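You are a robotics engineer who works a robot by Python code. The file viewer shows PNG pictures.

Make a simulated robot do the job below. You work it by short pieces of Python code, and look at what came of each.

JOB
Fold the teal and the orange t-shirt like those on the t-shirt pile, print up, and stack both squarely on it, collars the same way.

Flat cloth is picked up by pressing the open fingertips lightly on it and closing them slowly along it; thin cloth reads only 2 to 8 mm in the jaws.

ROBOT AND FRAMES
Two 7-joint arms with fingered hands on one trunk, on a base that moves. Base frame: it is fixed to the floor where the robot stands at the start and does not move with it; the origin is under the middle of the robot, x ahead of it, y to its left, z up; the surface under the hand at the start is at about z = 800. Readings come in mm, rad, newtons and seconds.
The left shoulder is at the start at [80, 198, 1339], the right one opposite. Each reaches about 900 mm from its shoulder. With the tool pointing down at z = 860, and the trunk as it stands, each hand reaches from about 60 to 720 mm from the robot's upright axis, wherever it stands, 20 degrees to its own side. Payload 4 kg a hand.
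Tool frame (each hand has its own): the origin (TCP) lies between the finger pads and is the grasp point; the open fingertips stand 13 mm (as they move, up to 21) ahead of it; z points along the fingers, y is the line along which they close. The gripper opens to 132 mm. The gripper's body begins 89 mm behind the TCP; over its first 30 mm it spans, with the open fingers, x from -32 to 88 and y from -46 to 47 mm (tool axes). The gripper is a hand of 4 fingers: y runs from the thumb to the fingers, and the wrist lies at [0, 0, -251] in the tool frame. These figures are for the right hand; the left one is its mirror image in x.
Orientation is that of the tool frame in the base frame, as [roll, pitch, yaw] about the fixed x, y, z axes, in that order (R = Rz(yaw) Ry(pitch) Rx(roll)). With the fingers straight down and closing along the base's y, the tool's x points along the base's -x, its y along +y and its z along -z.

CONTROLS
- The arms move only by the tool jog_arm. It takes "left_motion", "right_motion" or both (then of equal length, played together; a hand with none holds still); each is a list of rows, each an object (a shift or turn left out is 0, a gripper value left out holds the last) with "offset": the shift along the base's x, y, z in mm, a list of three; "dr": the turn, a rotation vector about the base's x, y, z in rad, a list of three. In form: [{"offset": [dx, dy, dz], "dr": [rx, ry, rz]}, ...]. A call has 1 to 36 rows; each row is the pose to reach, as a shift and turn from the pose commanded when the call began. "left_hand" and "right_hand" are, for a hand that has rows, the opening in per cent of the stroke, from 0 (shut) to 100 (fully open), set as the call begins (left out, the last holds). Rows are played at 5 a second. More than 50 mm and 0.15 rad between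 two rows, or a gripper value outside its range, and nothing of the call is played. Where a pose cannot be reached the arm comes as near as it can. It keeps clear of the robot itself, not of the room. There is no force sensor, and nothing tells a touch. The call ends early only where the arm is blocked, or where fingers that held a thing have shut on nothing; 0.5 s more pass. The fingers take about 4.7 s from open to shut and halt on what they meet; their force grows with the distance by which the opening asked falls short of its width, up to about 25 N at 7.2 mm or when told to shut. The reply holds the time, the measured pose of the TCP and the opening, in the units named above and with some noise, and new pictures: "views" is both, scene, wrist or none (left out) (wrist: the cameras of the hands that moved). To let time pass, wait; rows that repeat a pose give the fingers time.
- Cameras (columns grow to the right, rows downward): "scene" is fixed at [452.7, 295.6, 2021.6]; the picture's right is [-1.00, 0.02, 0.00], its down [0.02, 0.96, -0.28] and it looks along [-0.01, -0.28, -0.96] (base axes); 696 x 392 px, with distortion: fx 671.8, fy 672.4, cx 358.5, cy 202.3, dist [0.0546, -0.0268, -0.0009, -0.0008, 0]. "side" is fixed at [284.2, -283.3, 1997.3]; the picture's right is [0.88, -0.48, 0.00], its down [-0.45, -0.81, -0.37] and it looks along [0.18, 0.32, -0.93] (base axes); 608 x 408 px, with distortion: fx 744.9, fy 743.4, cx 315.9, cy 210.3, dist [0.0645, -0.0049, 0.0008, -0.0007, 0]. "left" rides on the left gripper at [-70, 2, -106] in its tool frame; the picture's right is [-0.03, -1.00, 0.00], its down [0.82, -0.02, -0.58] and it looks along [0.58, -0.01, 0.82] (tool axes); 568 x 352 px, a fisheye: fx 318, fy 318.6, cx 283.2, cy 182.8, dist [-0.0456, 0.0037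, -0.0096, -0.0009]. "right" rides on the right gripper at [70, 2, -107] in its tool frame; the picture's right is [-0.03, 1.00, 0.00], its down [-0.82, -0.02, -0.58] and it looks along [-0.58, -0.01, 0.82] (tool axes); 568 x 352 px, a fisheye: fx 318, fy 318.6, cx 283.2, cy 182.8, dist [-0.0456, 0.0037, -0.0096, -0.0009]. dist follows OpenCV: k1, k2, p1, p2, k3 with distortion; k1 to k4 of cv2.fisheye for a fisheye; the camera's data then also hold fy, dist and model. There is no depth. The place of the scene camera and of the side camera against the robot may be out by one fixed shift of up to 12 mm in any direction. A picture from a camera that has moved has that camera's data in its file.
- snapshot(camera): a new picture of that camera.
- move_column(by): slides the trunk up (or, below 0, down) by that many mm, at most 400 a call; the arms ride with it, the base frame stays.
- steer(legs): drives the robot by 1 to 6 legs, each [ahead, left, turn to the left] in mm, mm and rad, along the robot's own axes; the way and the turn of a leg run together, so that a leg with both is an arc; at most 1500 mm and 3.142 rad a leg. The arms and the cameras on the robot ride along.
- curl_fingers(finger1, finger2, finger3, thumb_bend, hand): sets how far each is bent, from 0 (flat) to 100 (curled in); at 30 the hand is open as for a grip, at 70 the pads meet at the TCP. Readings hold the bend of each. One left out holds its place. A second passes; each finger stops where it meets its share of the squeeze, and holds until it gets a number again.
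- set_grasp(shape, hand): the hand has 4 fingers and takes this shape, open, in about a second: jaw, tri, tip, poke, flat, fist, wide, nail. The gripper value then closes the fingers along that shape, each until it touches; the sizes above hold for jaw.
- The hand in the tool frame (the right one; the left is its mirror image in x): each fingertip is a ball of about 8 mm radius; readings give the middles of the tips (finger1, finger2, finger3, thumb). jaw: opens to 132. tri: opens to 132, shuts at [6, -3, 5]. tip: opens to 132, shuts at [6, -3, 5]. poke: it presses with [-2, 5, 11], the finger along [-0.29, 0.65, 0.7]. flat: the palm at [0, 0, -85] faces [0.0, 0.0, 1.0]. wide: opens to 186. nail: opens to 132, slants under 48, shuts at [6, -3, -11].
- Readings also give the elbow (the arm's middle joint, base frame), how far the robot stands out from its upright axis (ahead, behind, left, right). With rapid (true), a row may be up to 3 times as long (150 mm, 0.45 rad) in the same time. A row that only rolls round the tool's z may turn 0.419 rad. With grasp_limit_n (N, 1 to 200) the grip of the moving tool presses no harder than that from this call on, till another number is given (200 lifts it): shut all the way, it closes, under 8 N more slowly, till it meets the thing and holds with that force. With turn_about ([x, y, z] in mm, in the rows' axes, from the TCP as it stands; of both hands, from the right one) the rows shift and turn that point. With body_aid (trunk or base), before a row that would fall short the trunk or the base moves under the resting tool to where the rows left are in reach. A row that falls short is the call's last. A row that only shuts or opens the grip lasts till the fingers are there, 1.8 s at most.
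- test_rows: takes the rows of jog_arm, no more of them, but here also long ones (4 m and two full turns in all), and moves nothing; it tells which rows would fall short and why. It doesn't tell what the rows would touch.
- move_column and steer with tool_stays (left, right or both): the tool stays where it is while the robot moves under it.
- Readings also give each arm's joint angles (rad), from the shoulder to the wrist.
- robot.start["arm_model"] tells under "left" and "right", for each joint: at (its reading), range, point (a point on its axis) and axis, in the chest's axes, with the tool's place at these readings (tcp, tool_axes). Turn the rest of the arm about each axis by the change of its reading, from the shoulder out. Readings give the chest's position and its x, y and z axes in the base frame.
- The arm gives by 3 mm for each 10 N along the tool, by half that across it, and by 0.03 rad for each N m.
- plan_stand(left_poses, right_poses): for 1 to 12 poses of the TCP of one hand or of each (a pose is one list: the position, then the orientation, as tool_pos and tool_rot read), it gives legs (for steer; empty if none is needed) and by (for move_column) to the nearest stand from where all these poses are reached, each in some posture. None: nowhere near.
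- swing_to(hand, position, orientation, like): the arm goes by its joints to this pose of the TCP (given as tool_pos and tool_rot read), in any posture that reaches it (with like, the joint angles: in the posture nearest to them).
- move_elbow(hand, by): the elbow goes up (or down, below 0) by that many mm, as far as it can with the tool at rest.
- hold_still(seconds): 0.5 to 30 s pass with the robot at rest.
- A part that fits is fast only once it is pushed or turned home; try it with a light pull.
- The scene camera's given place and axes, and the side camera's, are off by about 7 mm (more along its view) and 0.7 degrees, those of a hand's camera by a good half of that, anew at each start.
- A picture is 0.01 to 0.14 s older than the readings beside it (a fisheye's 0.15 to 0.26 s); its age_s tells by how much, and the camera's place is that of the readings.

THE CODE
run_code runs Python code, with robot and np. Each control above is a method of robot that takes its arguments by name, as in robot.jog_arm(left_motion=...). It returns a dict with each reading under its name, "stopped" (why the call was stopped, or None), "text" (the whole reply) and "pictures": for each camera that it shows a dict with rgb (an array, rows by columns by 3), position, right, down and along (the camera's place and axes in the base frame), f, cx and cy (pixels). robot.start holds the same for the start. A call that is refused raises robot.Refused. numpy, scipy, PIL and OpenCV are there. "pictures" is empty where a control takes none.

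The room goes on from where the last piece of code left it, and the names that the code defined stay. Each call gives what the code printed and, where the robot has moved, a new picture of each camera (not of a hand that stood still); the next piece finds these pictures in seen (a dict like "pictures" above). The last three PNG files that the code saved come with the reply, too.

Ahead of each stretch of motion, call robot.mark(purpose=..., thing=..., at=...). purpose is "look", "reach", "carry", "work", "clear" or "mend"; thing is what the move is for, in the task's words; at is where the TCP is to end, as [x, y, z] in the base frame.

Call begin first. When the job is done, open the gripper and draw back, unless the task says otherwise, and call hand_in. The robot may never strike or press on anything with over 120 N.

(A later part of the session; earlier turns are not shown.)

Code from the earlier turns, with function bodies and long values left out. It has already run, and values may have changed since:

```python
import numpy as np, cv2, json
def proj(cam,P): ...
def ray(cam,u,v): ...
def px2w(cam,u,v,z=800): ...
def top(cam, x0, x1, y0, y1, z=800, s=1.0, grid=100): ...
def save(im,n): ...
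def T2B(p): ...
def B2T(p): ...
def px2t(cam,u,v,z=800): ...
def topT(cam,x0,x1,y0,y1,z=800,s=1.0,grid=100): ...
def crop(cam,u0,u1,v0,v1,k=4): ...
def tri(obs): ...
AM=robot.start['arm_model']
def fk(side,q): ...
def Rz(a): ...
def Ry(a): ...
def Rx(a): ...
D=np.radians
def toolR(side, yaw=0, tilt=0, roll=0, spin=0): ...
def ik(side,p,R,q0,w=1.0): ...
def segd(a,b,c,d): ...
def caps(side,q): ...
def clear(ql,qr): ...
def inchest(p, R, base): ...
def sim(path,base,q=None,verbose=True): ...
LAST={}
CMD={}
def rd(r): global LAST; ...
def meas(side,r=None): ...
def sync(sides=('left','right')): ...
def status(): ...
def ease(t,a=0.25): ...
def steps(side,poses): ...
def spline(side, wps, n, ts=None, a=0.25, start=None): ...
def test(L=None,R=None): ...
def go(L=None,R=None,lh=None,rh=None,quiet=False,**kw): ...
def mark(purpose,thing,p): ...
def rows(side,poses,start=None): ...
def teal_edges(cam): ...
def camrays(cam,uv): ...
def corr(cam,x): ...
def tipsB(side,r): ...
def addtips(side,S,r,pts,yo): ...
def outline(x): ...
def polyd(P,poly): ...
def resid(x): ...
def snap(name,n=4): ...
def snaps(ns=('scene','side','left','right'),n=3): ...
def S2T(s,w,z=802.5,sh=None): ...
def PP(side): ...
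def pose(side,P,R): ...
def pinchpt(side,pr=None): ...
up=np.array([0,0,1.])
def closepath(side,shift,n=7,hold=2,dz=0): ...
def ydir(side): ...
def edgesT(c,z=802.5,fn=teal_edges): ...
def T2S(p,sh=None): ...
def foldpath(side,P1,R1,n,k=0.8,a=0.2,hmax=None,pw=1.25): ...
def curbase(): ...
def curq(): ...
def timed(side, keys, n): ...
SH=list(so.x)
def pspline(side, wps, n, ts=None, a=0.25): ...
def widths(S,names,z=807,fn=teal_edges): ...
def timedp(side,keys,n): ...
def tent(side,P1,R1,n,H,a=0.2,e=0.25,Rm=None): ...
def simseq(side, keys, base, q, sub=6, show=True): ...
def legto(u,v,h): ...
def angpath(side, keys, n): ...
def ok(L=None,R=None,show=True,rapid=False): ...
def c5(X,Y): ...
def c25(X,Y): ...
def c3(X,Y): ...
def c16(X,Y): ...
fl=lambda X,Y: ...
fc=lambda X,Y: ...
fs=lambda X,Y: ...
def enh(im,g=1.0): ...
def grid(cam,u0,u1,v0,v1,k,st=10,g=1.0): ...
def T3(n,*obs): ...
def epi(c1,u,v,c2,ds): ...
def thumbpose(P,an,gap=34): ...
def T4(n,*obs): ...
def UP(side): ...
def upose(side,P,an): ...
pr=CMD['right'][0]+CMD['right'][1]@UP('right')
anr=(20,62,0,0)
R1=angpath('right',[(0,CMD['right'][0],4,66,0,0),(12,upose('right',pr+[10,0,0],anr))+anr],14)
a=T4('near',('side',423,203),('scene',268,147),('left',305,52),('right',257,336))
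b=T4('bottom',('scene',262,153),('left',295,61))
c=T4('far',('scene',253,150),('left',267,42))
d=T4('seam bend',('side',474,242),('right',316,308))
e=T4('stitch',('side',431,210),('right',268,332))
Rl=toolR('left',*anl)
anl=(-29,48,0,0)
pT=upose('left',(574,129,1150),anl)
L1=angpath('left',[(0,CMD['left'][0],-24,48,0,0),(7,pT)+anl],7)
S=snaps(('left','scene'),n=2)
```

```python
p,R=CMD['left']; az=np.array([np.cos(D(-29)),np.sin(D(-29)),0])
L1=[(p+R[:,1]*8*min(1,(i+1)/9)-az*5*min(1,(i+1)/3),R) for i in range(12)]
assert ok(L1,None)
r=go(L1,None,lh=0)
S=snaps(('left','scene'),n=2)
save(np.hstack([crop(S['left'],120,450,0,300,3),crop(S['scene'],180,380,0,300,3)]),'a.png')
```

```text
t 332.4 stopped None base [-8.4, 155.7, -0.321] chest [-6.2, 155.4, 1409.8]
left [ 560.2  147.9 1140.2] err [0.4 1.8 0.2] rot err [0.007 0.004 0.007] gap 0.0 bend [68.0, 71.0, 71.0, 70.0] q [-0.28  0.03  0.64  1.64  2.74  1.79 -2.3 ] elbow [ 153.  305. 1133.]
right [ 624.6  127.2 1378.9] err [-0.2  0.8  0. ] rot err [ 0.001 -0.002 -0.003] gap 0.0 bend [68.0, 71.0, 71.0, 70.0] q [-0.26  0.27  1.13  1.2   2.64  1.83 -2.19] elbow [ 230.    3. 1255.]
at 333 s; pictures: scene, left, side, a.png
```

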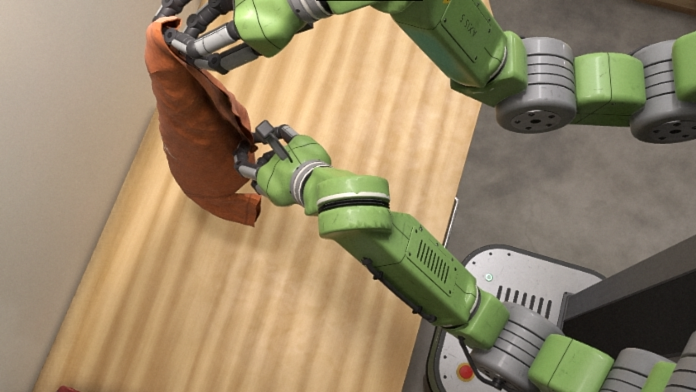

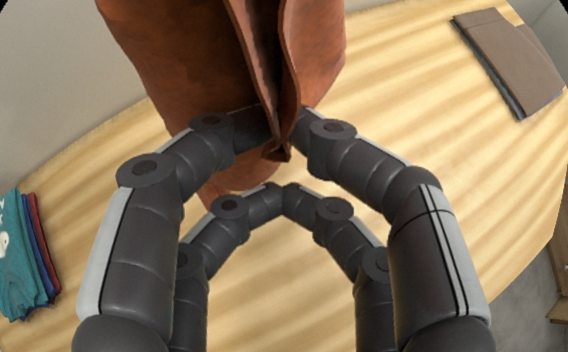

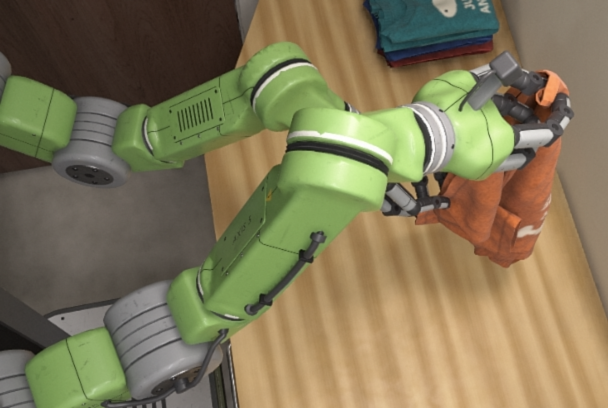

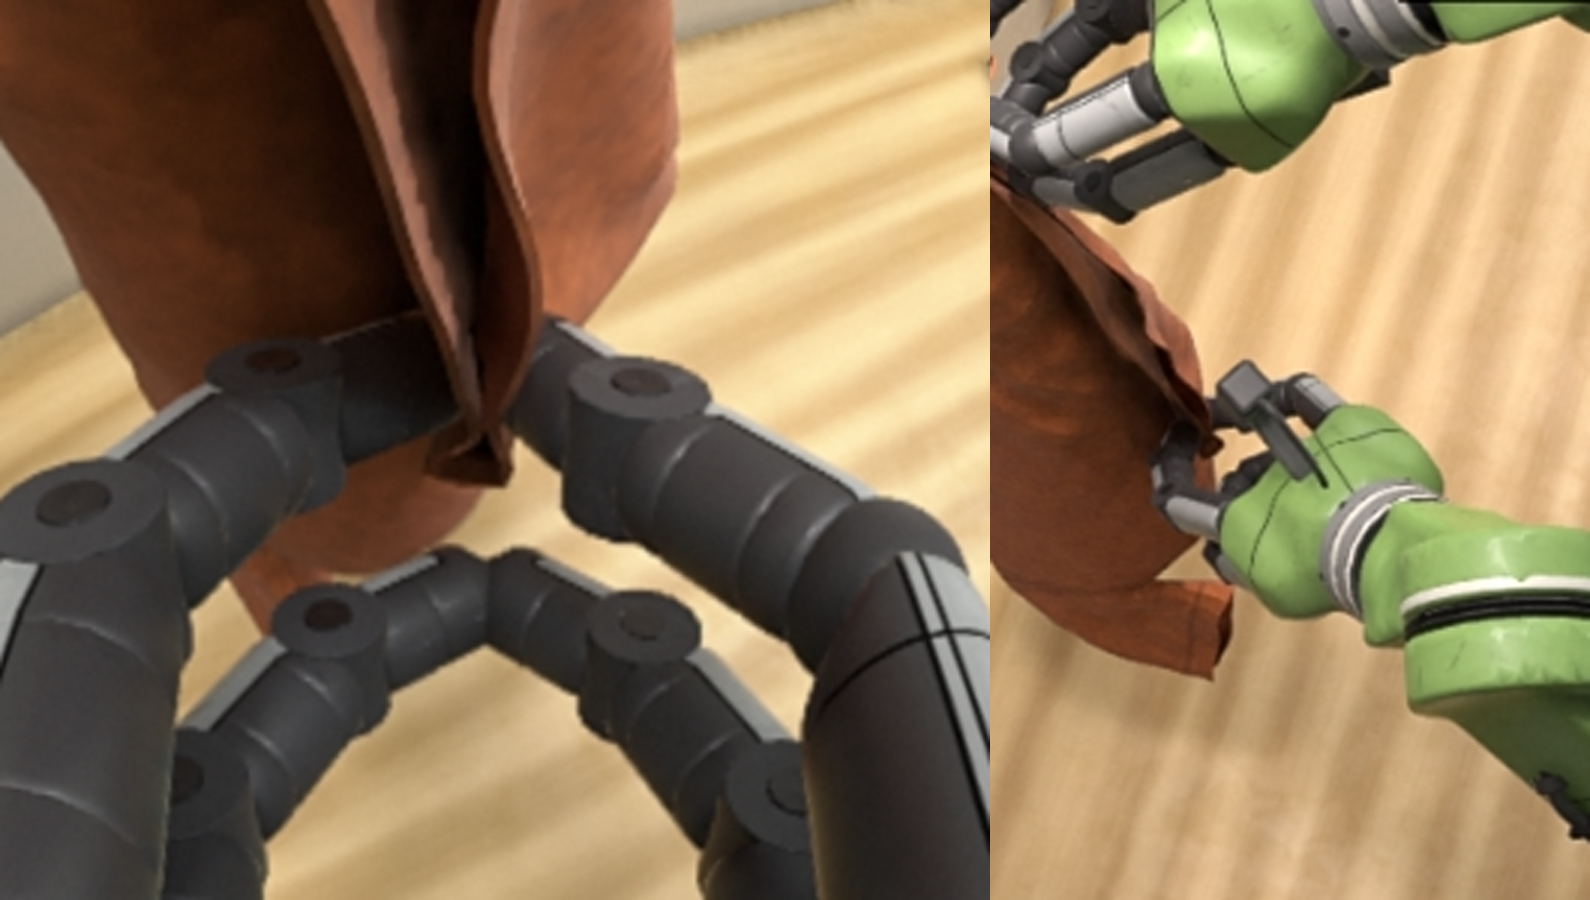

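```python
print(SH)
def uppt(side): return CMD[side][0]+CMD[side][1]@UP(side)
def upath(side,keys,n):
    # keys (row,P,yaw,tilt,roll,spin) on the upper pinch point
    c=CMD[side]; CMD[side]=(uppt(side),c[1])
    try: w=angpath(side,keys,n)
    finally: CMD[side]=c
    return [(p-R@UP(side),R) for p,R in w]
print(uppt('left'),uppt('right'))
L1=upath('left',[(0,(0,0,0),-29,48,0,0),(7,(570,225,1190),-15,48,0,8),(18,(580,275,1345),0,50,0,35)],18)
R1=upath('right',[(0,(0,0,0),20,62,0,0),(7,(620,95,1385),12,58,0,-8),(18,(580,15,1345),0,50,0,-35)],18)
print([round(np.linalg.norm((a[0]+a[1]@UP('left'))-(b[0]+b[1]@UP('right')))) for a,b in zip(L1,R1)])
assert ok(L1,R1)
mark('work','orange t-shirt',L1[-1][0])
r=go(L1,R1)
S=snaps(n=2); S=snaps(n=3)
save(np.hstack([enh(crop(S['side'],380,608,0,340,4)),enh(crop(S['scene'],60,320,0,340,4))]),'a.png')
save(np.vstack([crop(S['left'],0,568,0,352,2),crop(S['right'],0,568,0,352,2)]),'b.png')
```

```text
[np.float64(327.4966069642343), np.float64(-13.710250804233596), np.float64(-0.033156620123582406)]
[ 573.50537843  138.42100576 1150.        ] [ 636.86002589  130.8293338  1392.41013502]
[249, 246, 243, 241, 240, 240, 240, 237, 233, 229, 227, 228, 232, 238, 246, 253, 258, 260]
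t 337.1 stopped None base [-8.4, 155.7, -0.321] chest [-6.3, 155.4, 1412.0]
left [ 567.   287.4 1336.9] err [ 0.3  2.1 -0. ] rot err [0.009 0.002 0.009] gap 0.0 bend [68.0, 71.0, 71.0, 70.0] q [-0.17  0.17  1.13  1.43  2.11  2.37 -3.  ] elbow [ 218.  310. 1236.]
right [ 566.7    5.7 1337. ] err [0.  1.  0.1] rot err [-0.003 -0.001 -0.008] gap 0.0 bend [68.0, 71.0, 71.0, 70.0] q [-0.17 -0.03  1.46  1.18  2.26  2.15 -2.84] elbow [ 185.  -24. 1256.]
at 339 s; pictures: scene, right, left, side, a.png, b.png
```

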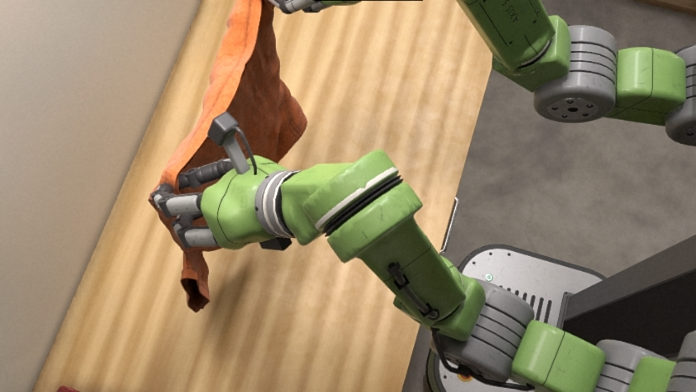

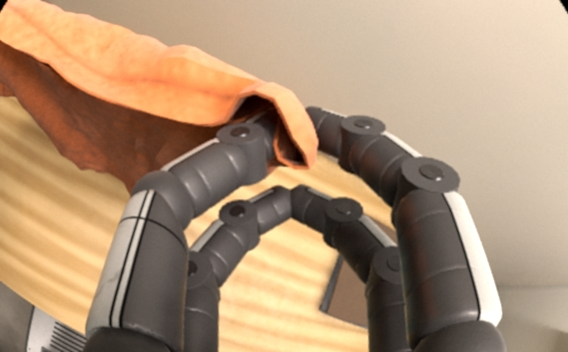

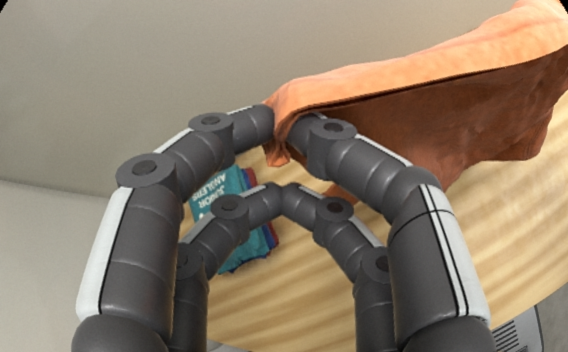

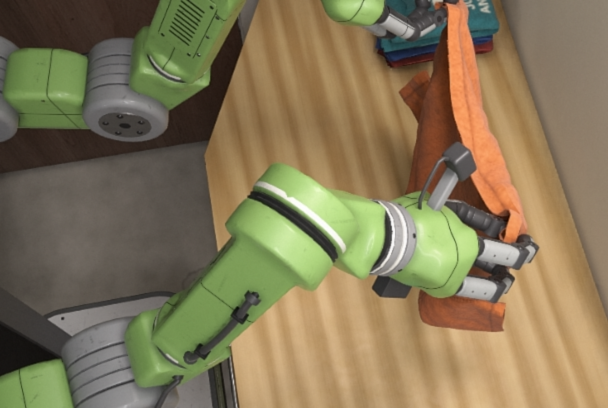

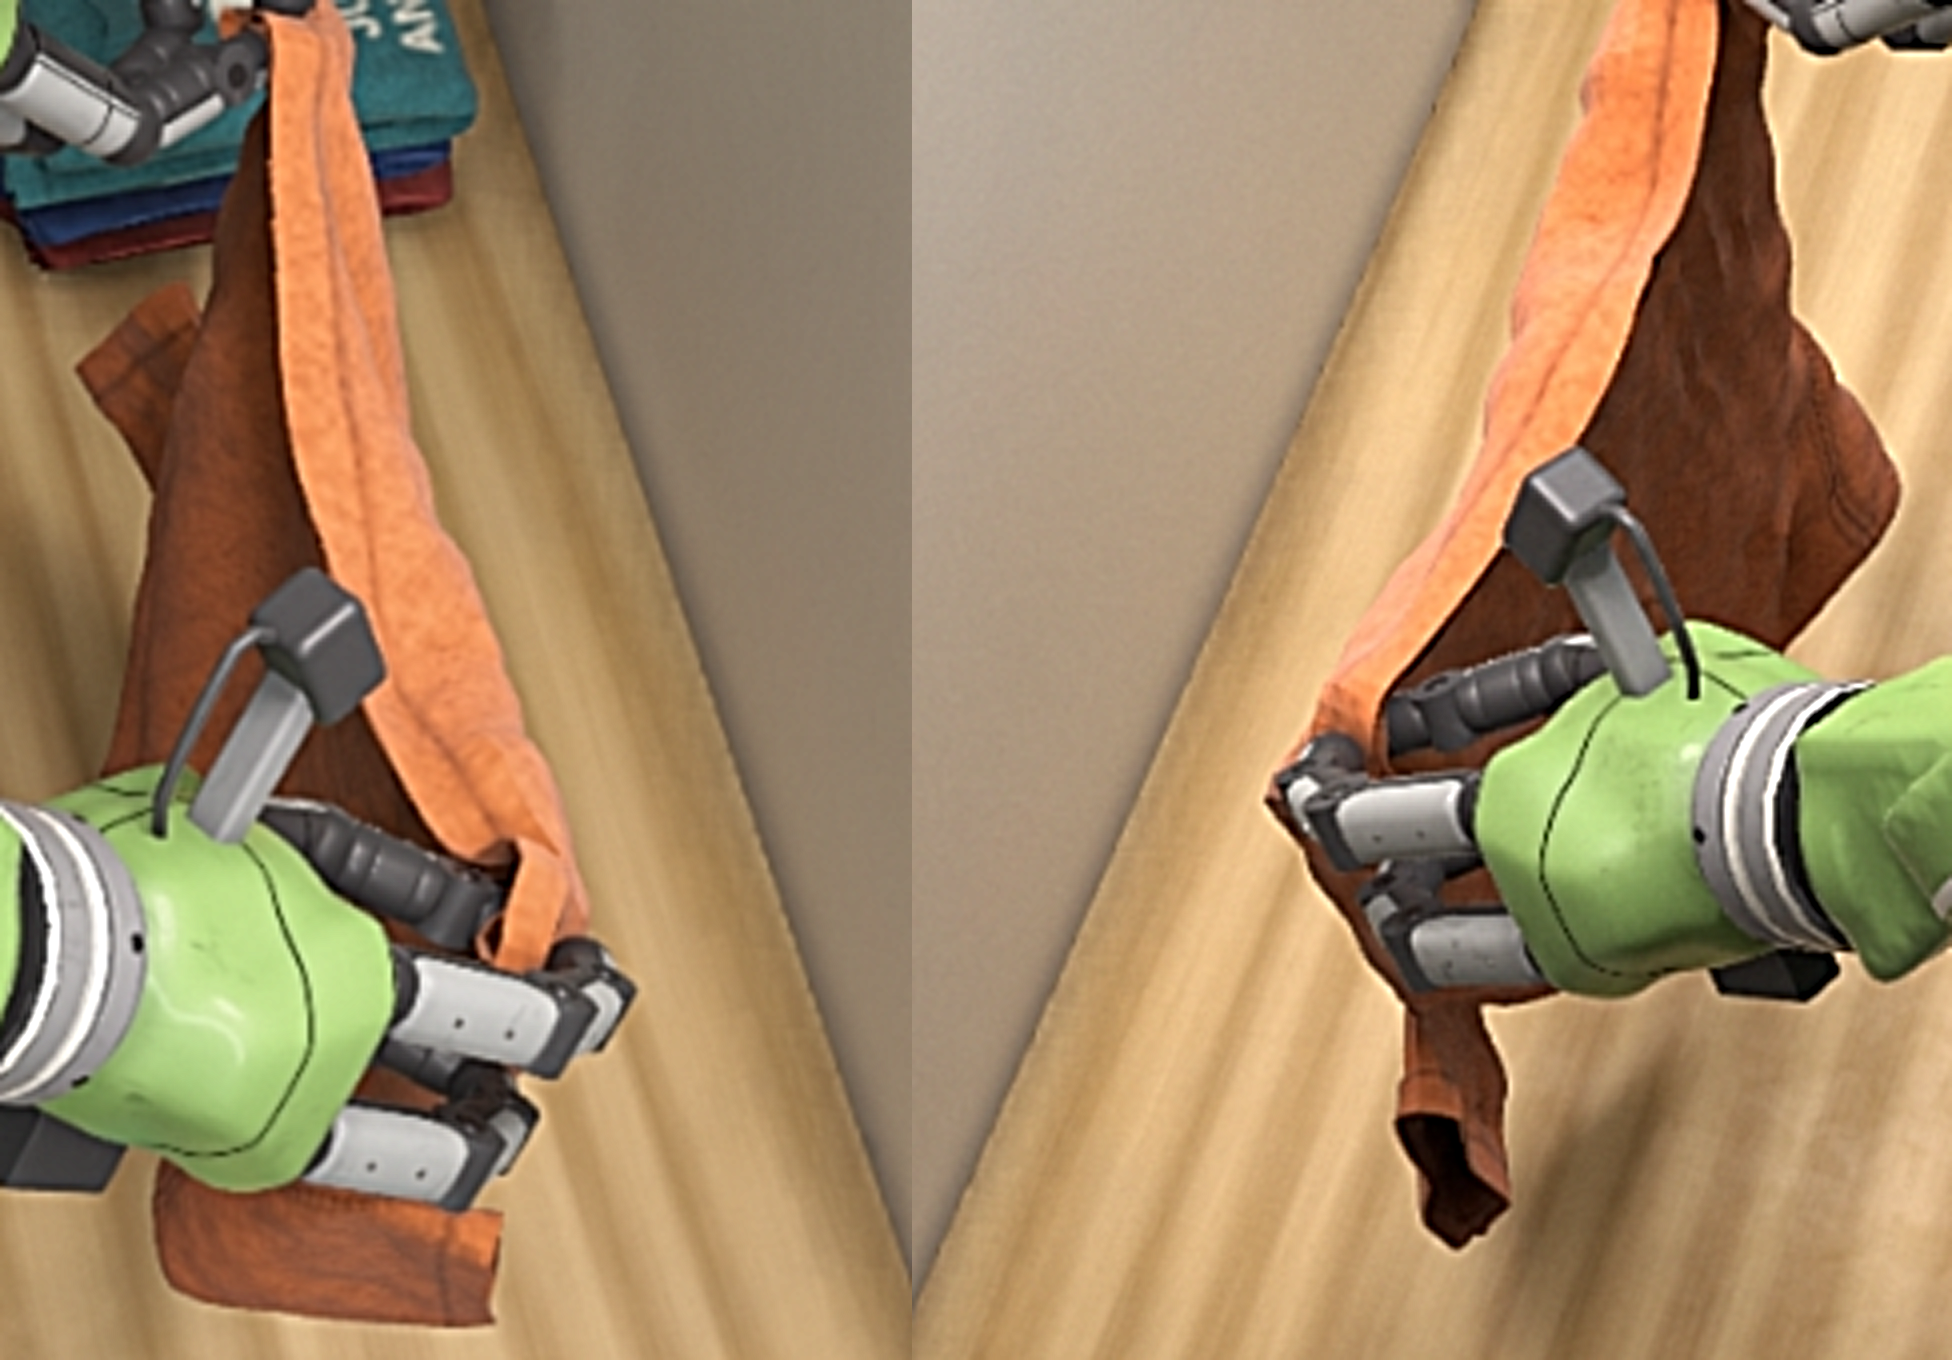

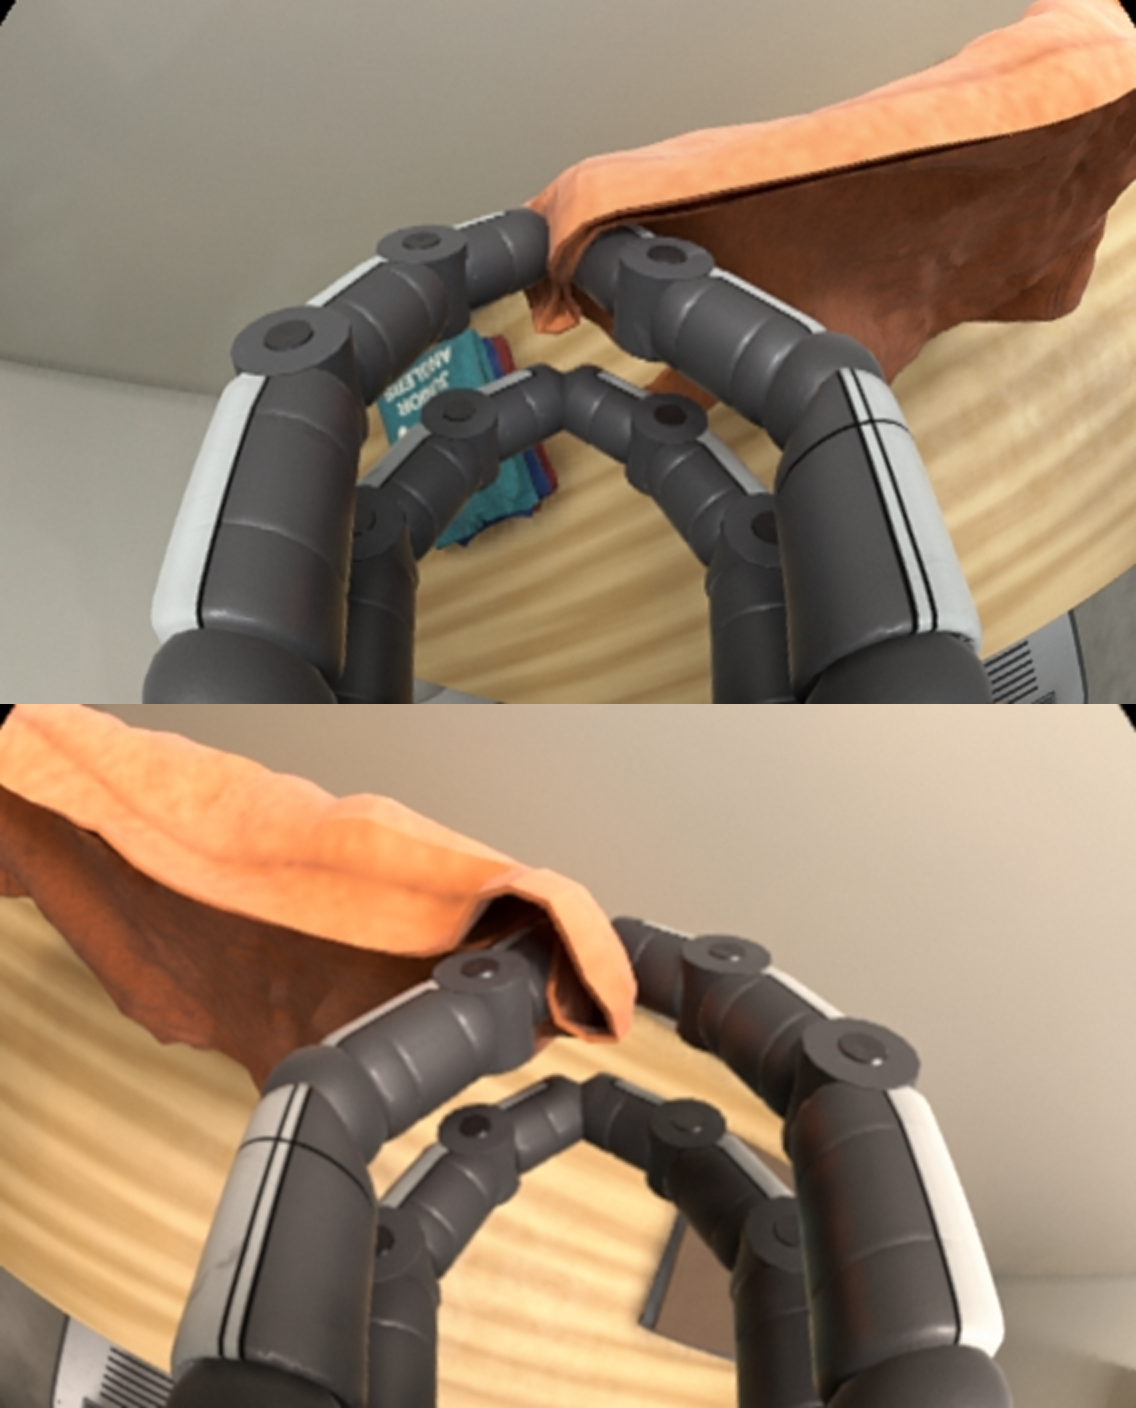

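```python
S=snaps(n=4)
T4('L sleeve tip',('side',399.5,92),('scene',196,312))
T4('L sleeve pit corner',('side',427,71),('scene',181,279))
T4('R shoulder',('scene',307,124),('left',538,156))
print('R sleeve'); epi('side',503,331,'scene',np.arange(950,1250,40))
print('R sleeve2'); epi('side',505,303,'scene',np.arange(950,1250,40))
print('R shoulder'); epi('side',421,320,'scene',np.arange(1000,1250,40))
save(np.hstack([grid(S['side'],380,560,40,350,4),grid(S['scene'],130,330,10,320,4)]),'a.png')
save(np.vstack([grid(S['left'],300,568,60,230,5,g=2),grid(S['right'],0,268,50,220,5,g=2)]),'b.png')
```

```text
L sleeve tip [ 588.  370. 1020.] [array([ 3.3, -1.1]), array([3.5, 0.9])]
     -> {'scene': [199.0, 313.0], 'side': [403.0, 91.0], 'left': [325.0, 224.0], 'right': [1.0, 90.0]}
L sleeve pit corner [ 604.  339. 1117.] [array([-0.7,  0.2]), array([-0.7, -0.2])]
     -> {'scene': [180.0, 279.0], 'side': [426.0, 71.0], 'left': [317.0, 199.0], 'right': [-2.0, 58.0]}
R shoulder [534.  32. 995.] [array([0.1, 0.8]), array([ 0.4, -0.7])]
     -> {'scene': [307.0, 125.0], 'side': [418.0, 317.0], 'left': [538.0, 155.0], 'right': [156.0, 229.0]}
R sleeve
   [ 613.  -25. 1100.] [264.6  50.4]
   [ 623.  -19. 1062.] [259.9  64.2]
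   [ 634.  -12. 1024.] [255.6  77.1]
   [645.  -6. 986.] [251.5  89.1]
   [656.   1. 948.] [247.7 100.4]
   [666.   7. 910.] [244.1 111.1]
   [677.  13. 872.] [240.7 121.1]
   [688.  20. 834.] [237.5 130.6]
R sleeve2
   [ 622.    6. 1108.] [250.9  63.9]
   [ 633.   14. 1071.] [246.1  78. ]
   [ 644.   22. 1033.] [241.6  91.2]
   [656.  29. 995.] [237.3 103.5]
   [667.  37. 958.] [233.4 115.1]
   [678.  45. 920.] [229.6 126. ]
   [689.  53. 883.] [226.1 136.3]
   [700.  61. 845.] [222.8 145.9]
R shoulder
   [ 529.   19. 1037.] [310.7 108.3]
   [536.  27. 998.] [306.7 121.2]
   [543.  35. 959.] [303.  133.3]
   [550.  43. 921.] [299.5 144.6]
   [557.  51. 882.] [296.2 155.3]
   [564.  58. 844.] [293.1 165.4]
   [571.  66. 805.] [290.2 174.9]
at 339 s; pictures: a.png, b.png
```

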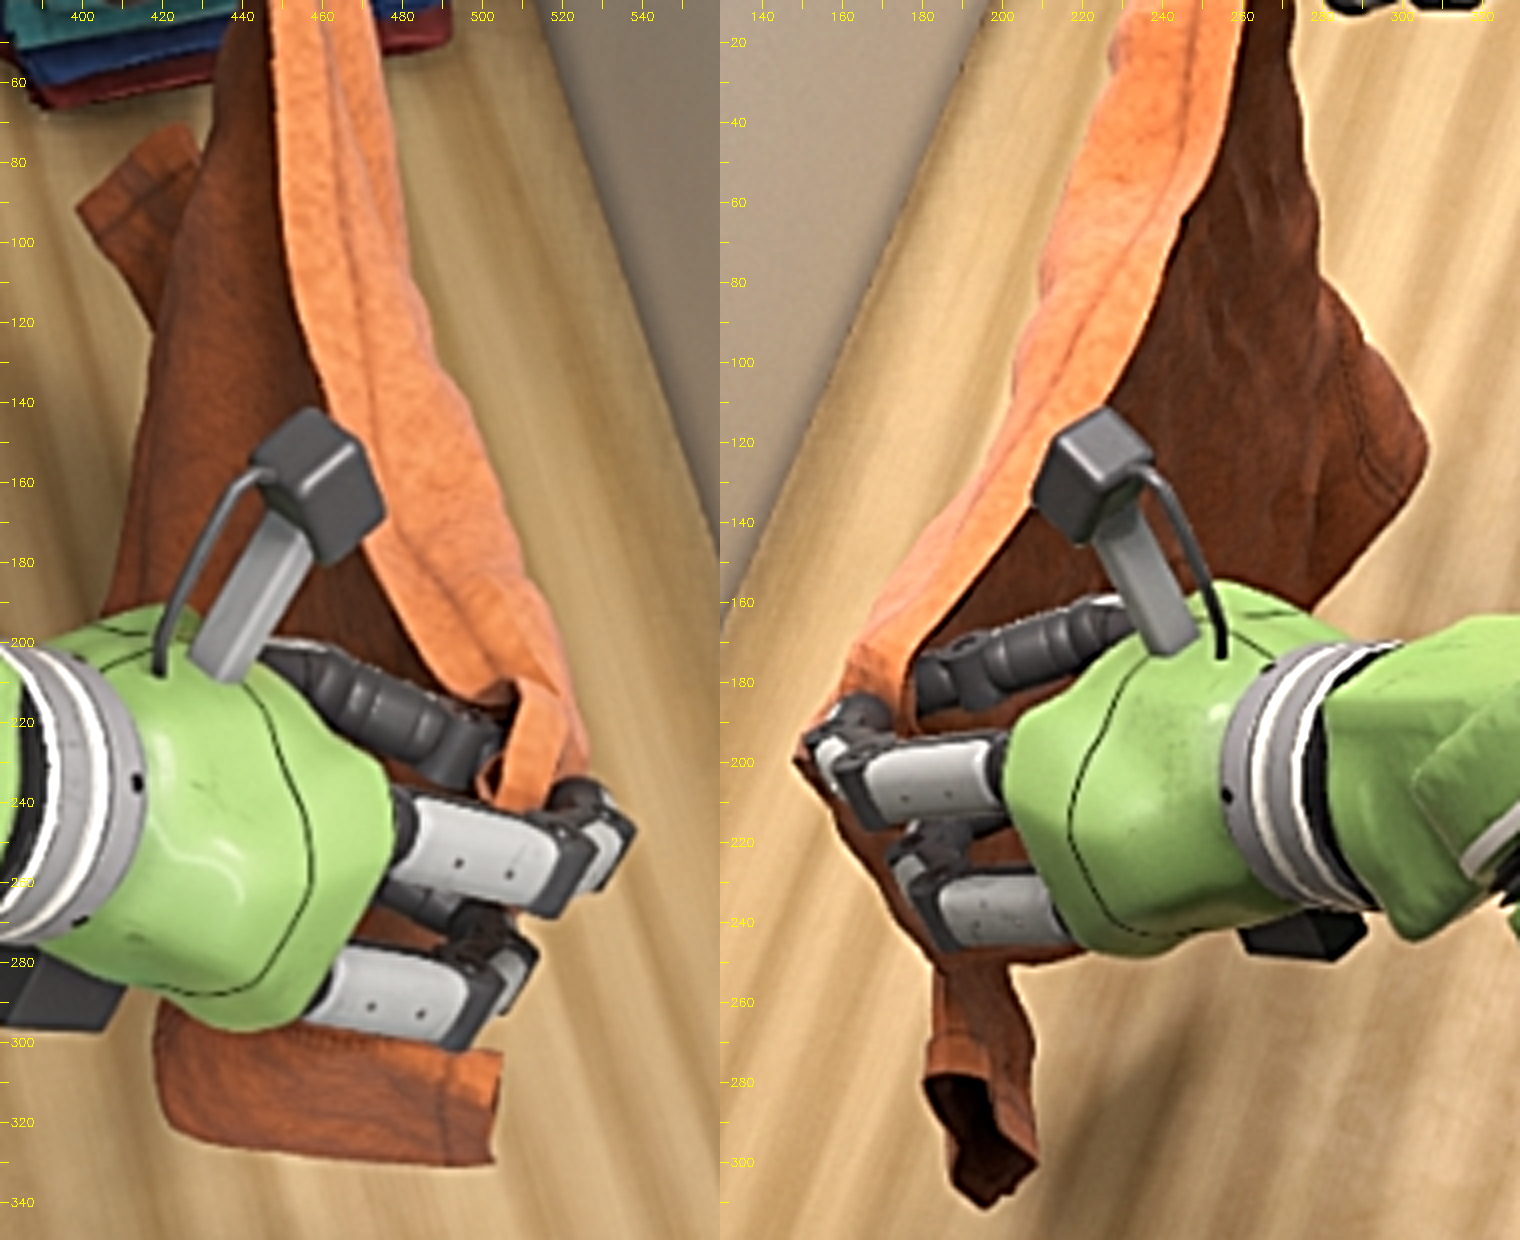

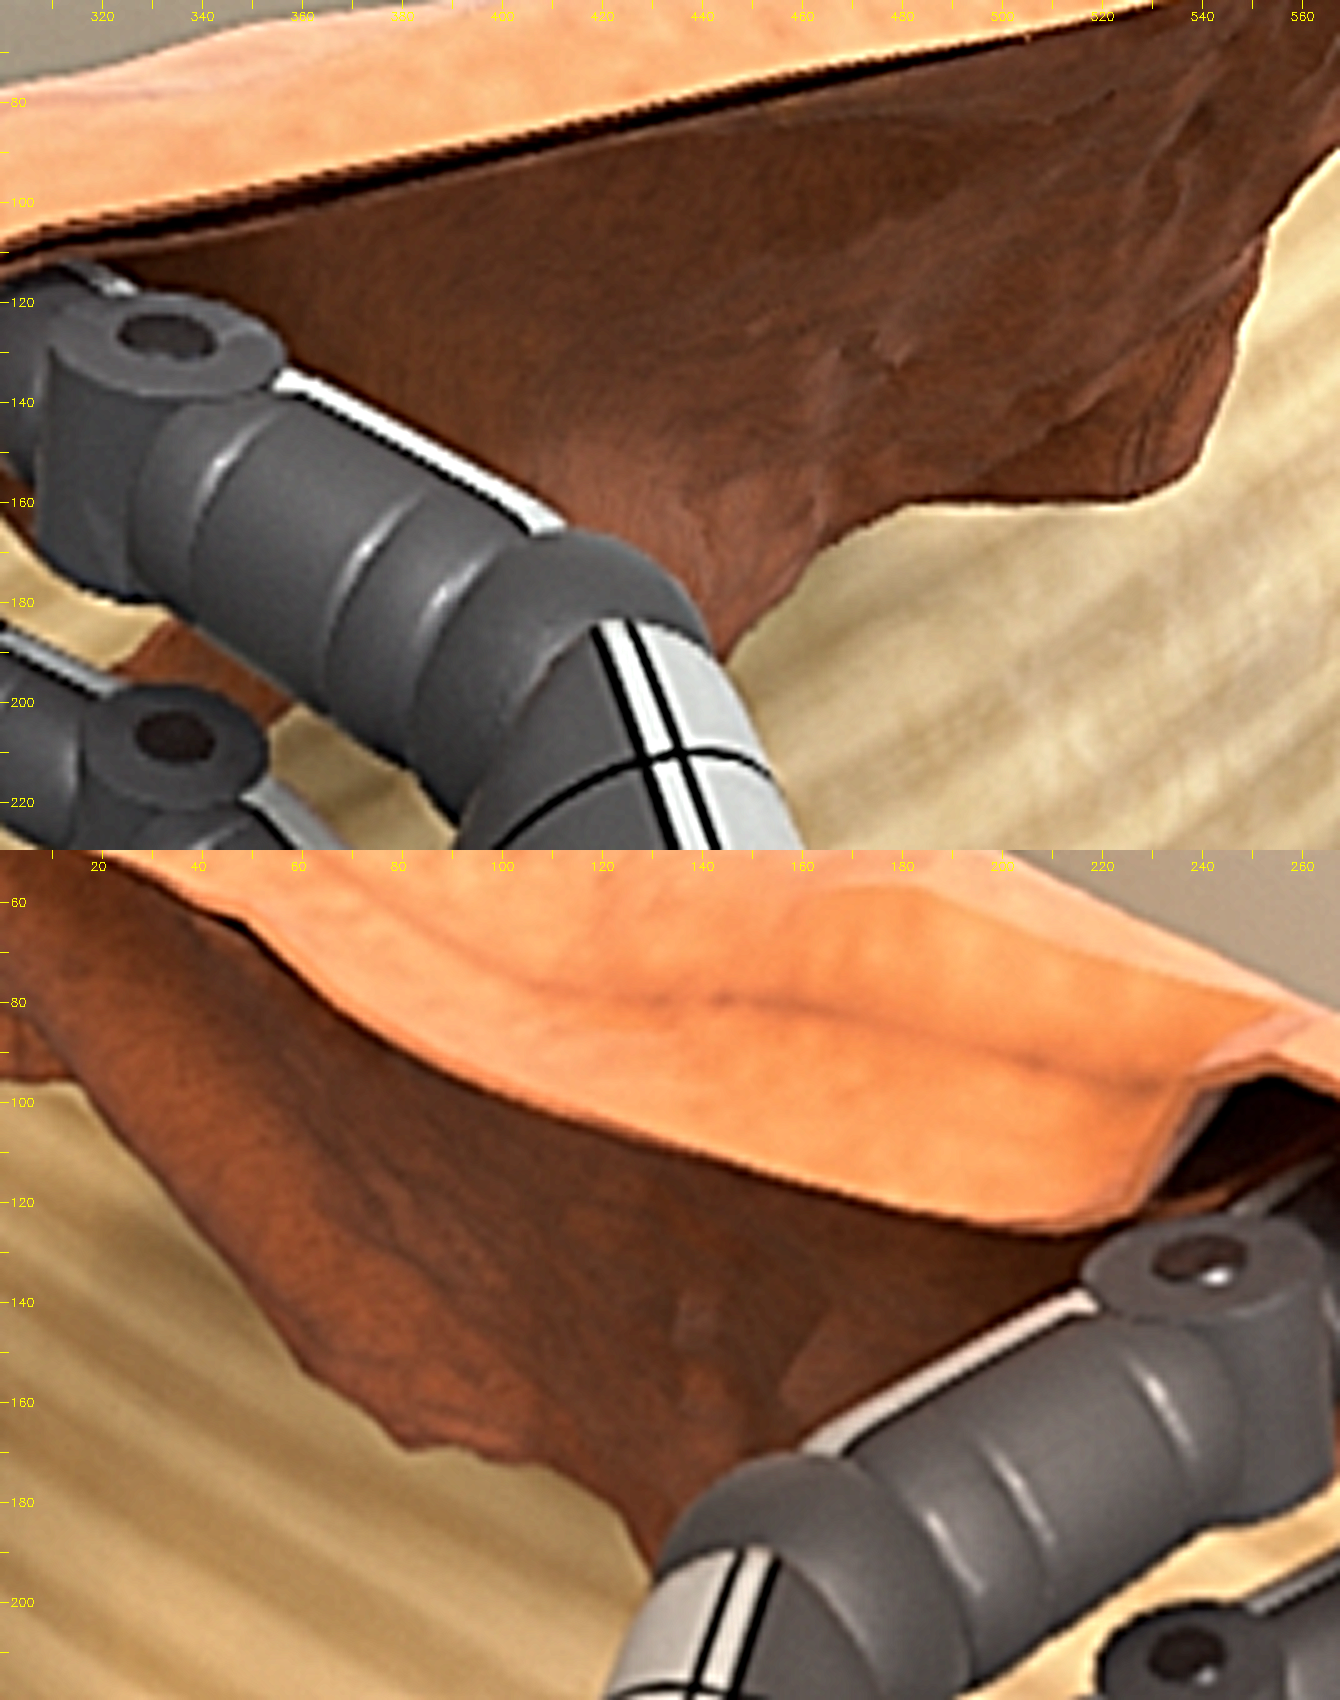

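```python
def usim(side,keys,base,q,sub=6):
    return simseq(side,[(upose(side,k[0],k[1:]).round(),)+tuple(k[1:]) for k in keys],base,q,sub)
q=curq()['left']
for bu in (-150,-200):
  print('base',bu)
  b=(bu,145,0,1265)
  qq=usim('left',[((bu+638,275,1198),0,50,0,35),((330,280,1200),0,62,0,10),((470,280,1060),0,50,0,20),((bu+790,280,890),0,40,0,35),((bu+790,280,835),0,35,0,35),((bu+790,280,835),0,25,0,45)],b,q)
print(AM['left']['range'])
print(LAST.keys())
```

```text
base -150
l (array([ 317.,  283., 1187.]), 0, 62, 0, 10) worst 0 [-0.35 -0.34  1.1   2.2   1.89  2.43 -2.61] el [  11.  313. 1011.] wr [  95.  283. 1305.]
l (array([ 455.,  286., 1050.]), 0, 50, 0, 20) worst 0 [-0.17 -0.01  0.66  1.86  2.34  2.02 -2.49] el [ 57. 321. 986.] wr [ 262.  286. 1212.]
l (array([625., 290., 884.]), 0, 40, 0, 35) worst 0 [-0.1   0.57  0.21  1.07  2.69  1.36 -2.46] el [ 161.  320. 1029.] wr [ 463.  290. 1077.]
l (array([625., 290., 831.]), 0, 35, 0, 35) worst 0 [-0.1   0.66  0.11  0.91  2.73  1.27 -2.43] el [ 175.  319. 1038.] wr [ 481.  290. 1037.]
l (array([626., 293., 834.]), 0, 25, 0, 45) worst 0 [-0.08  0.88  0.05  0.67  2.71  1.38 -2.66] el [ 215.  319. 1088.] wr [ 520.  293. 1062.]
base -200
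l (array([ 317.,  283., 1187.]), 0, 62, 0, 10) worst 0 [-0.27 -0.18  1.03  2.06  2.04  2.33 -2.54] el [  -6.  311. 1016.] wr [  95.  283. 1305.]
l (array([ 455.,  286., 1050.]), 0, 50, 0, 20) worst 0 [-0.15  0.12  0.64  1.68  2.41  1.91 -2.44] el [  40.  319. 1002.] wr [ 263.  286. 1212.]
l (array([575., 290., 884.]), 0, 40, 0, 35) worst 0 [-0.1   0.55  0.24  1.05  2.69  1.35 -2.46] el [ 111.  320. 1030.] wr [ 413.  290. 1077.]
l (array([575., 290., 831.]), 0, 35, 0, 35) worst 0 [-0.1   0.65  0.14  0.89  2.73  1.26 -2.42] el [ 125.  319. 1040.] wr [ 431.  290. 1037.]
l (array([576., 293., 834.]), 0, 25, 0, 45) worst 0 [-0.08  0.88  0.08  0.65  2.71  1.37 -2.65] el [ 165.  319. 1090.] wr [ 470.  293. 1062.]
[[-1.8675, 1.8675], [-1.15192, 2.16421], [-0.45379, 1.65806], [0.03491, 2.56563], [-2.86234, 2.86234], [-2.86234, 2.86234], [-3.00197, 3.00197]]
dict_keys(['stopped', 'text', 'time_s', 'left_tool_pos', 'left_tool_rot', 'left_finger_gap', 'left_shape', 'left_bend', 'left_fingertips', 'left_joint angles', 'left_elbow', 'right_tool_pos', 'right_tool_rot', 'right_finger_gap', 'right_shape', 'right_bend', 'right_fingertips', 'right_joint angles', 'right_elbow', "left joints allow a turn about the tool's z of", "right joints allow a turn about the tool's z of", 'trunk travel left (down, up)', 'robot x, y, heading', 'stands out', 'chest position', 'chest axes', 'pictures'])
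at 339 s; pictures: none, as the robot has not moved
```

```python
for ch in (1265,1200):
  b=(-57.6,145,0,ch); print(ch)
  for side,v,sg in (('left',280,1),('right',10,-1)):
    qq=usim(side,[((580,145+130*sg,ch-67),0,50,0,35*sg),((340,v-30,1215),0,72,0,0),((400,v-20,1140),0,66,0,5*sg),((520,v,1020),0,54,0,15*sg),((700,v,890),0,45,0,30*sg),((765,v,835),0,38,0,38*sg),((790,v,835),0,38,0,38*sg)],b,curq()[side])
```

```text
1265
l (array([ 330.,  250., 1199.]), 0, 72, 0, 0) worst 0 [-0.93 -0.44  0.91  2.53  1.43  2.25 -2.26] el [ 43. 314. 980.] wr [  91.  250. 1277.]
l (array([ 388.,  262., 1126.]), 0, 66, 0, 5) worst 0 [-0.53 -0.34  0.59  2.54  1.95  2.08 -2.19] el [ 40. 332. 953.] wr [ 158.  262. 1228.]
l (array([ 506.,  285., 1009.]), 0, 54, 0, 15) worst 0 [-0.2  -0.1   0.38  2.17  2.4   1.83 -2.28] el [ 83. 330. 946.] wr [ 303.  285. 1157.]
l (array([685., 289., 883.]), 0, 45, 0, 30) worst 0 [-0.11  0.45  0.1   1.38  2.67  1.35 -2.36] el [210. 322. 989.] wr [ 507.  289. 1061.]
l (array([751., 291., 830.]), 0, 38, 0, 38) worst 0 [-0.09  0.87 -0.09  0.8   2.78  1.07 -2.41] el [ 292.  318. 1062.] wr [ 596.  291. 1028.]
l (array([776., 291., 830.]), 0, 38, 0, 38) worst 0 [-0.09  1.18 -0.21  0.35  2.85  0.77 -2.3 ] el [ 335.  316. 1137.] wr [ 621.  291. 1028.]
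r (array([ 330.,  -20., 1199.]), 0, 72, 0, 0) worst 0 [-0.44 -1.08  1.18  2.57  2.19  1.75 -1.91] el [ -65.  -93. 1022.] wr [  91.  -20. 1277.]
r (array([ 388.,  -12., 1126.]), 0, 66, 0, -5) worst 0 [-0.29 -0.93  1.11  2.32  2.38  1.63 -1.97] el [ -45.  -72. 1006.] wr [ 158.  -12. 1228.]
r (array([ 506.,    5., 1009.]), 0, 54, 0, -15) worst 0 [-0.2  -0.55  1.07  1.73  2.51  1.57 -2.13] el [ 47. -47. 994.] wr [ 303.    5. 1157.]
r (array([685.,   1., 883.]), 0, 45, 0, -30) worst 0 [-0.11  0.19  0.68  0.95  2.71  1.22 -2.31] el [ 205.  -32. 1020.] wr [5.070e+02 1.000e+00 1.061e+03]
r (array([751.,  -1., 830.]), 0, 38, 0, -38) worst 0 [-0.09  0.74  0.28  0.49  2.81  0.99 -2.38] el [ 295.  -28. 1084.] wr [ 5.960e+02 -1.000e+00  1.028e+03]
r (array([776.,  -1., 830.]), 0, 38, 0, -38) worst 0 [-0.09  1.17 -0.17  0.32  2.86  0.77 -2.3 ] el [ 336.  -25. 1139.] wr [ 6.210e+02 -1.000e+00  1.028e+03]
1200
l (array([ 330.,  250., 1199.]), 0, 72, 0, 0) worst 0 [-0.93 -0.42  1.32  2.26  1.27  2.44 -2.52] el [ 73. 274. 971.] wr [  91.  250. 1277.]
l (array([ 388.,  262., 1126.]), 0, 66, 0, 5) worst 0 [-0.53 -0.31  0.97  2.34  1.73  2.39 -2.49] el [ 92. 301. 931.] wr [ 158.  262. 1228.]
l (array([ 506.,  285., 1009.]), 0, 54, 0, 15) worst 0 [-0.2  -0.06  0.6   2.09  2.26  2.1  -2.45] el [127. 321. 907.] wr [ 303.  285. 1157.]
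l (array([685., 289., 883.]), 0, 45, 0, 30) worst 0 [-0.11  0.44  0.25  1.4   2.6   1.56 -2.45] el [226. 320. 941.] wr [ 507.  289. 1061.]
l (array([751., 291., 830.]), 0, 38, 0, 38) worst 0 [-0.09  0.8   0.05  0.92  2.71  1.32 -2.51] el [ 292.  318. 1000.] wr [ 596.  291. 1028.]
l (array([776., 291., 830.]), 0, 38, 0, 38) worst 0 [-0.09  0.97 -0.03  0.73  2.75  1.18 -2.46] el [ 315.  317. 1034.] wr [ 621.  291. 1028.]
r (array([ 330.,  -20., 1199.]), 0, 72, 0, 0) worst 0 [-0.44 -0.71  1.45  2.37  1.83  2.35 -2.43] el [ 48. -40. 973.] wr [  91.  -20. 1277.]
r (array([ 388.,  -12., 1126.]), 0, 66, 0, -5) worst 0 [-0.29 -0.54  1.15  2.31  2.09  2.22 -2.38] el [ 59. -41. 939.] wr [ 158.  -12. 1228.]
r (array([ 506.,    5., 1009.]), 0, 54, 0, -15) worst 0 [-0.2  -0.25  0.89  1.91  2.33  1.98 -2.37] el [106. -35. 924.] wr [ 303.    5. 1157.]
r (array([685.,   1., 883.]), 0, 45, 0, -30) worst 0 [-0.11  0.32  0.5   1.22  2.62  1.5  -2.43] el [221. -30. 953.] wr [5.070e+02 1.000e+00 1.061e+03]
r (array([751.,  -1., 830.]), 0, 38, 0, -38) worst 0 [-0.09  0.72  0.25  0.78  2.72  1.28 -2.49] el [ 291.  -28. 1010.] wr [ 5.960e+02 -1.000e+00  1.028e+03]
r (array([776.,  -1., 830.]), 0, 38, 0, -38) worst 0 [-0.09  0.91  0.13  0.61  2.76  1.15 -2.45] el [ 315.  -27. 1042.] wr [ 6.210e+02 -1.000e+00  1.028e+03]
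at 339 s; pictures: none, as the robot has not moved
```

```python
mark('work','orange t-shirt',(510,285,1010))
r=rd(robot.move_column(by=-190,tool_stays='both')); status(); sync()
def laykeys(sg,K): return [(row,(u,vc+sg*hw,z),0,tilt,0,sg*spin) for row,u,vc,hw,z,tilt,spin in K]
K=[(0,580,145,130,1345,50,35),(12,345,95,130,1240,72,15),(15,350,97,130,1195,70,15),(20,425,122,130,1110,63,18),(26,520,155,131,1020,54,22)]
L1=upath('left',laykeys(1,K),26); R1=upath('right',laykeys(-1,K),26)
print(ok(L1,R1))
```

```text
t 341.0 stopped None base [-8.4, 155.7, -0.321] chest [-6.4, 155.4, 1407.7]
left [ 567.5  286.9 1338.5] err [0.8 1.6 1.6] rot err [0.009 0.002 0.009] gap 0.0 bend [68.0, 71.0, 71.0, 70.0] q [-0.17  0.18  1.14  1.41  2.1   2.38 -3.01] elbow [ 220.  310. 1236.]
right [ 566.7    5.2 1338.3] err [0.  0.5 1.4] rot err [-0.003 -0.001  0.002] gap 0.0 bend [68.0, 71.0, 71.0, 70.0] q [-0.16 -0.    1.44  1.18  2.25  2.18 -2.87] elbow [ 190.  -25. 1254.]
right hand would fall short: row 11, 12, 13, 14 (row 11: joint 2, 4 at its end (1 is at the shoulder); short by 11.0 mm and 0.017 rad; another posture of the arm reaches the last pose; with body_aid the robot looks for a place from which the rows are in reach)
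False
at 341 s; pictures: scene, side
```

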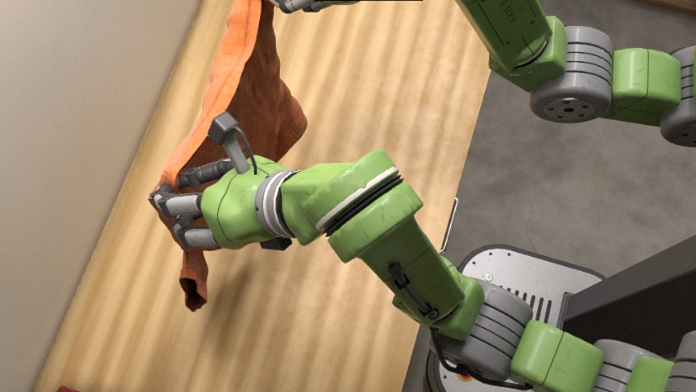

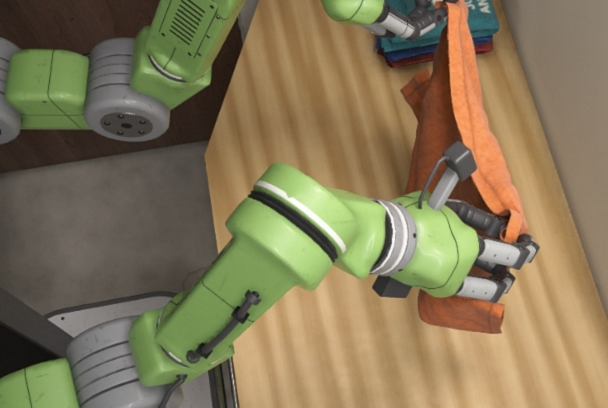

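```python
K=[(0,580,145,130,1345,50,35),(14,352,98,130,1378,72,12)]
L1=upath('left',laykeys(1,K),14); R1=upath('right',laykeys(-1,K),14)
assert ok(L1,R1)
mark('work','orange t-shirt',L1[-1][0]-up*150)
r=go(L1,R1,quiet=True)
c=r['chest position'][2]
r=rd(robot.move_column(by=-150)); sync(); status()
print(uppt('left'),uppt('right'))
S=snaps(n=2)
save(np.vstack([crop(S['left'],0,568,0,352,2),crop(S['right'],0,568,0,352,2)]),'b.png')
```

```text
right hand would fall short: row 11, 12, 13, 14 (row 11: the arm would meet the robot's body; short by 9.0 mm and 0.017 rad; the last pose is in reach with the trunk moved by -500.0 mm; with body_aid the robot looks for a place from which the rows are in reach)
Traceback (most recent call last):
  File "code107", line 4, in <module>
    assert ok(L1,R1)
           ~~^^^^^^^
AssertionError
at 341 s; pictures: scene, side
```

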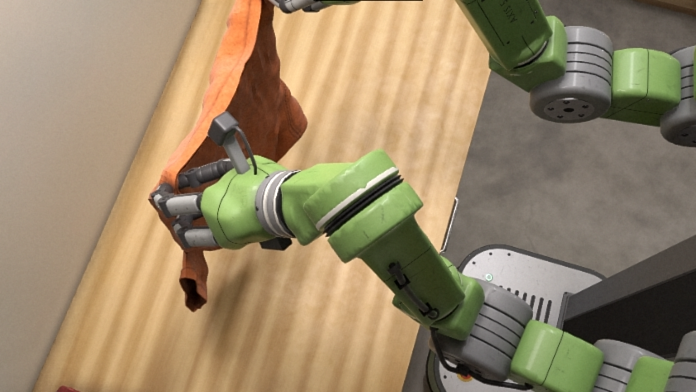

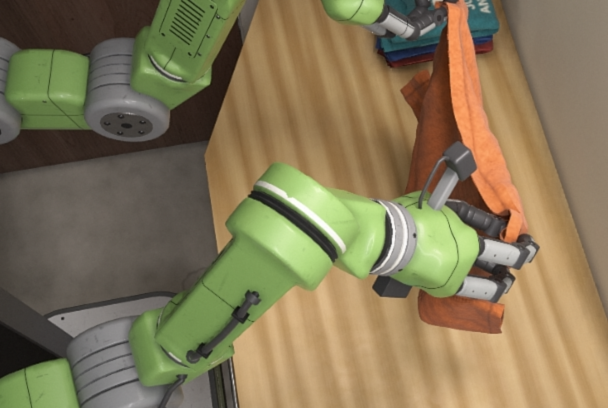

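```python
for u,vc,z,t in [(360,98,1378,60),(360,98,1378,85),(360,120,1378,72),(360,98,1345,65),(400,98,1378,65),(400,120,1378,65),(420,110,1378,60)]:
    K=[(0,580,145,130,1345,50,35),(14,u,vc,130,z,t,12)]
    L1=upath('left',laykeys(1,K),14); R1=upath('right',laykeys(-1,K),14)
    print(u,vc,z,t,ok(L1,R1))
```

```text
right hand would fall short: row 13, 14 (row 13: the arm would meet the robot's body; short by 8.0 mm and 0.017 rad; no clear posture reaches the last pose from here; it does with the base 0.0 mm ahead and 100.0 to the left; it does with the tool turned by [0.14, 0.017, 0.227] rad about the base axes; with body_aid the robot looks for a place from which the rows are in reach)
360 98 1378 60 False
right hand would fall short: row 11, 12, 13, 14 (row 11: the arm would meet the robot's body; short by 4.0 mm and 0.017 rad; the last pose is in reach with the trunk moved by -450.0 mm; with body_aid the robot looks for a place from which the rows are in reach)
360 98 1378 85 False
right hand would fall short: row 12, 13, 14 (row 12: the arm would meet the robot's body; short by 11.0 mm and 0.035 rad; the last pose is in reach with the trunk moved by -450.0 mm; with body_aid the robot looks for a place from which the rows are in reach)
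360 120 1378 72 False
right hand would fall short: row 12, 13, 14 (row 12: the arm would meet the robot's body; short by 9.0 mm and 0.017 rad; no clear posture reaches the last pose from here; it does with the base 0.0 mm ahead and 100.0 to the left; it does with the tool turned by [0.122, 0.017, 0.227] rad about the base axes; with body_aid the robot looks for a place from which the rows are in reach)
360 98 1345 65 False
400 98 1378 65 True
400 120 1378 65 True
420 110 1378 60 True
at 341 s; pictures: scene, side
```

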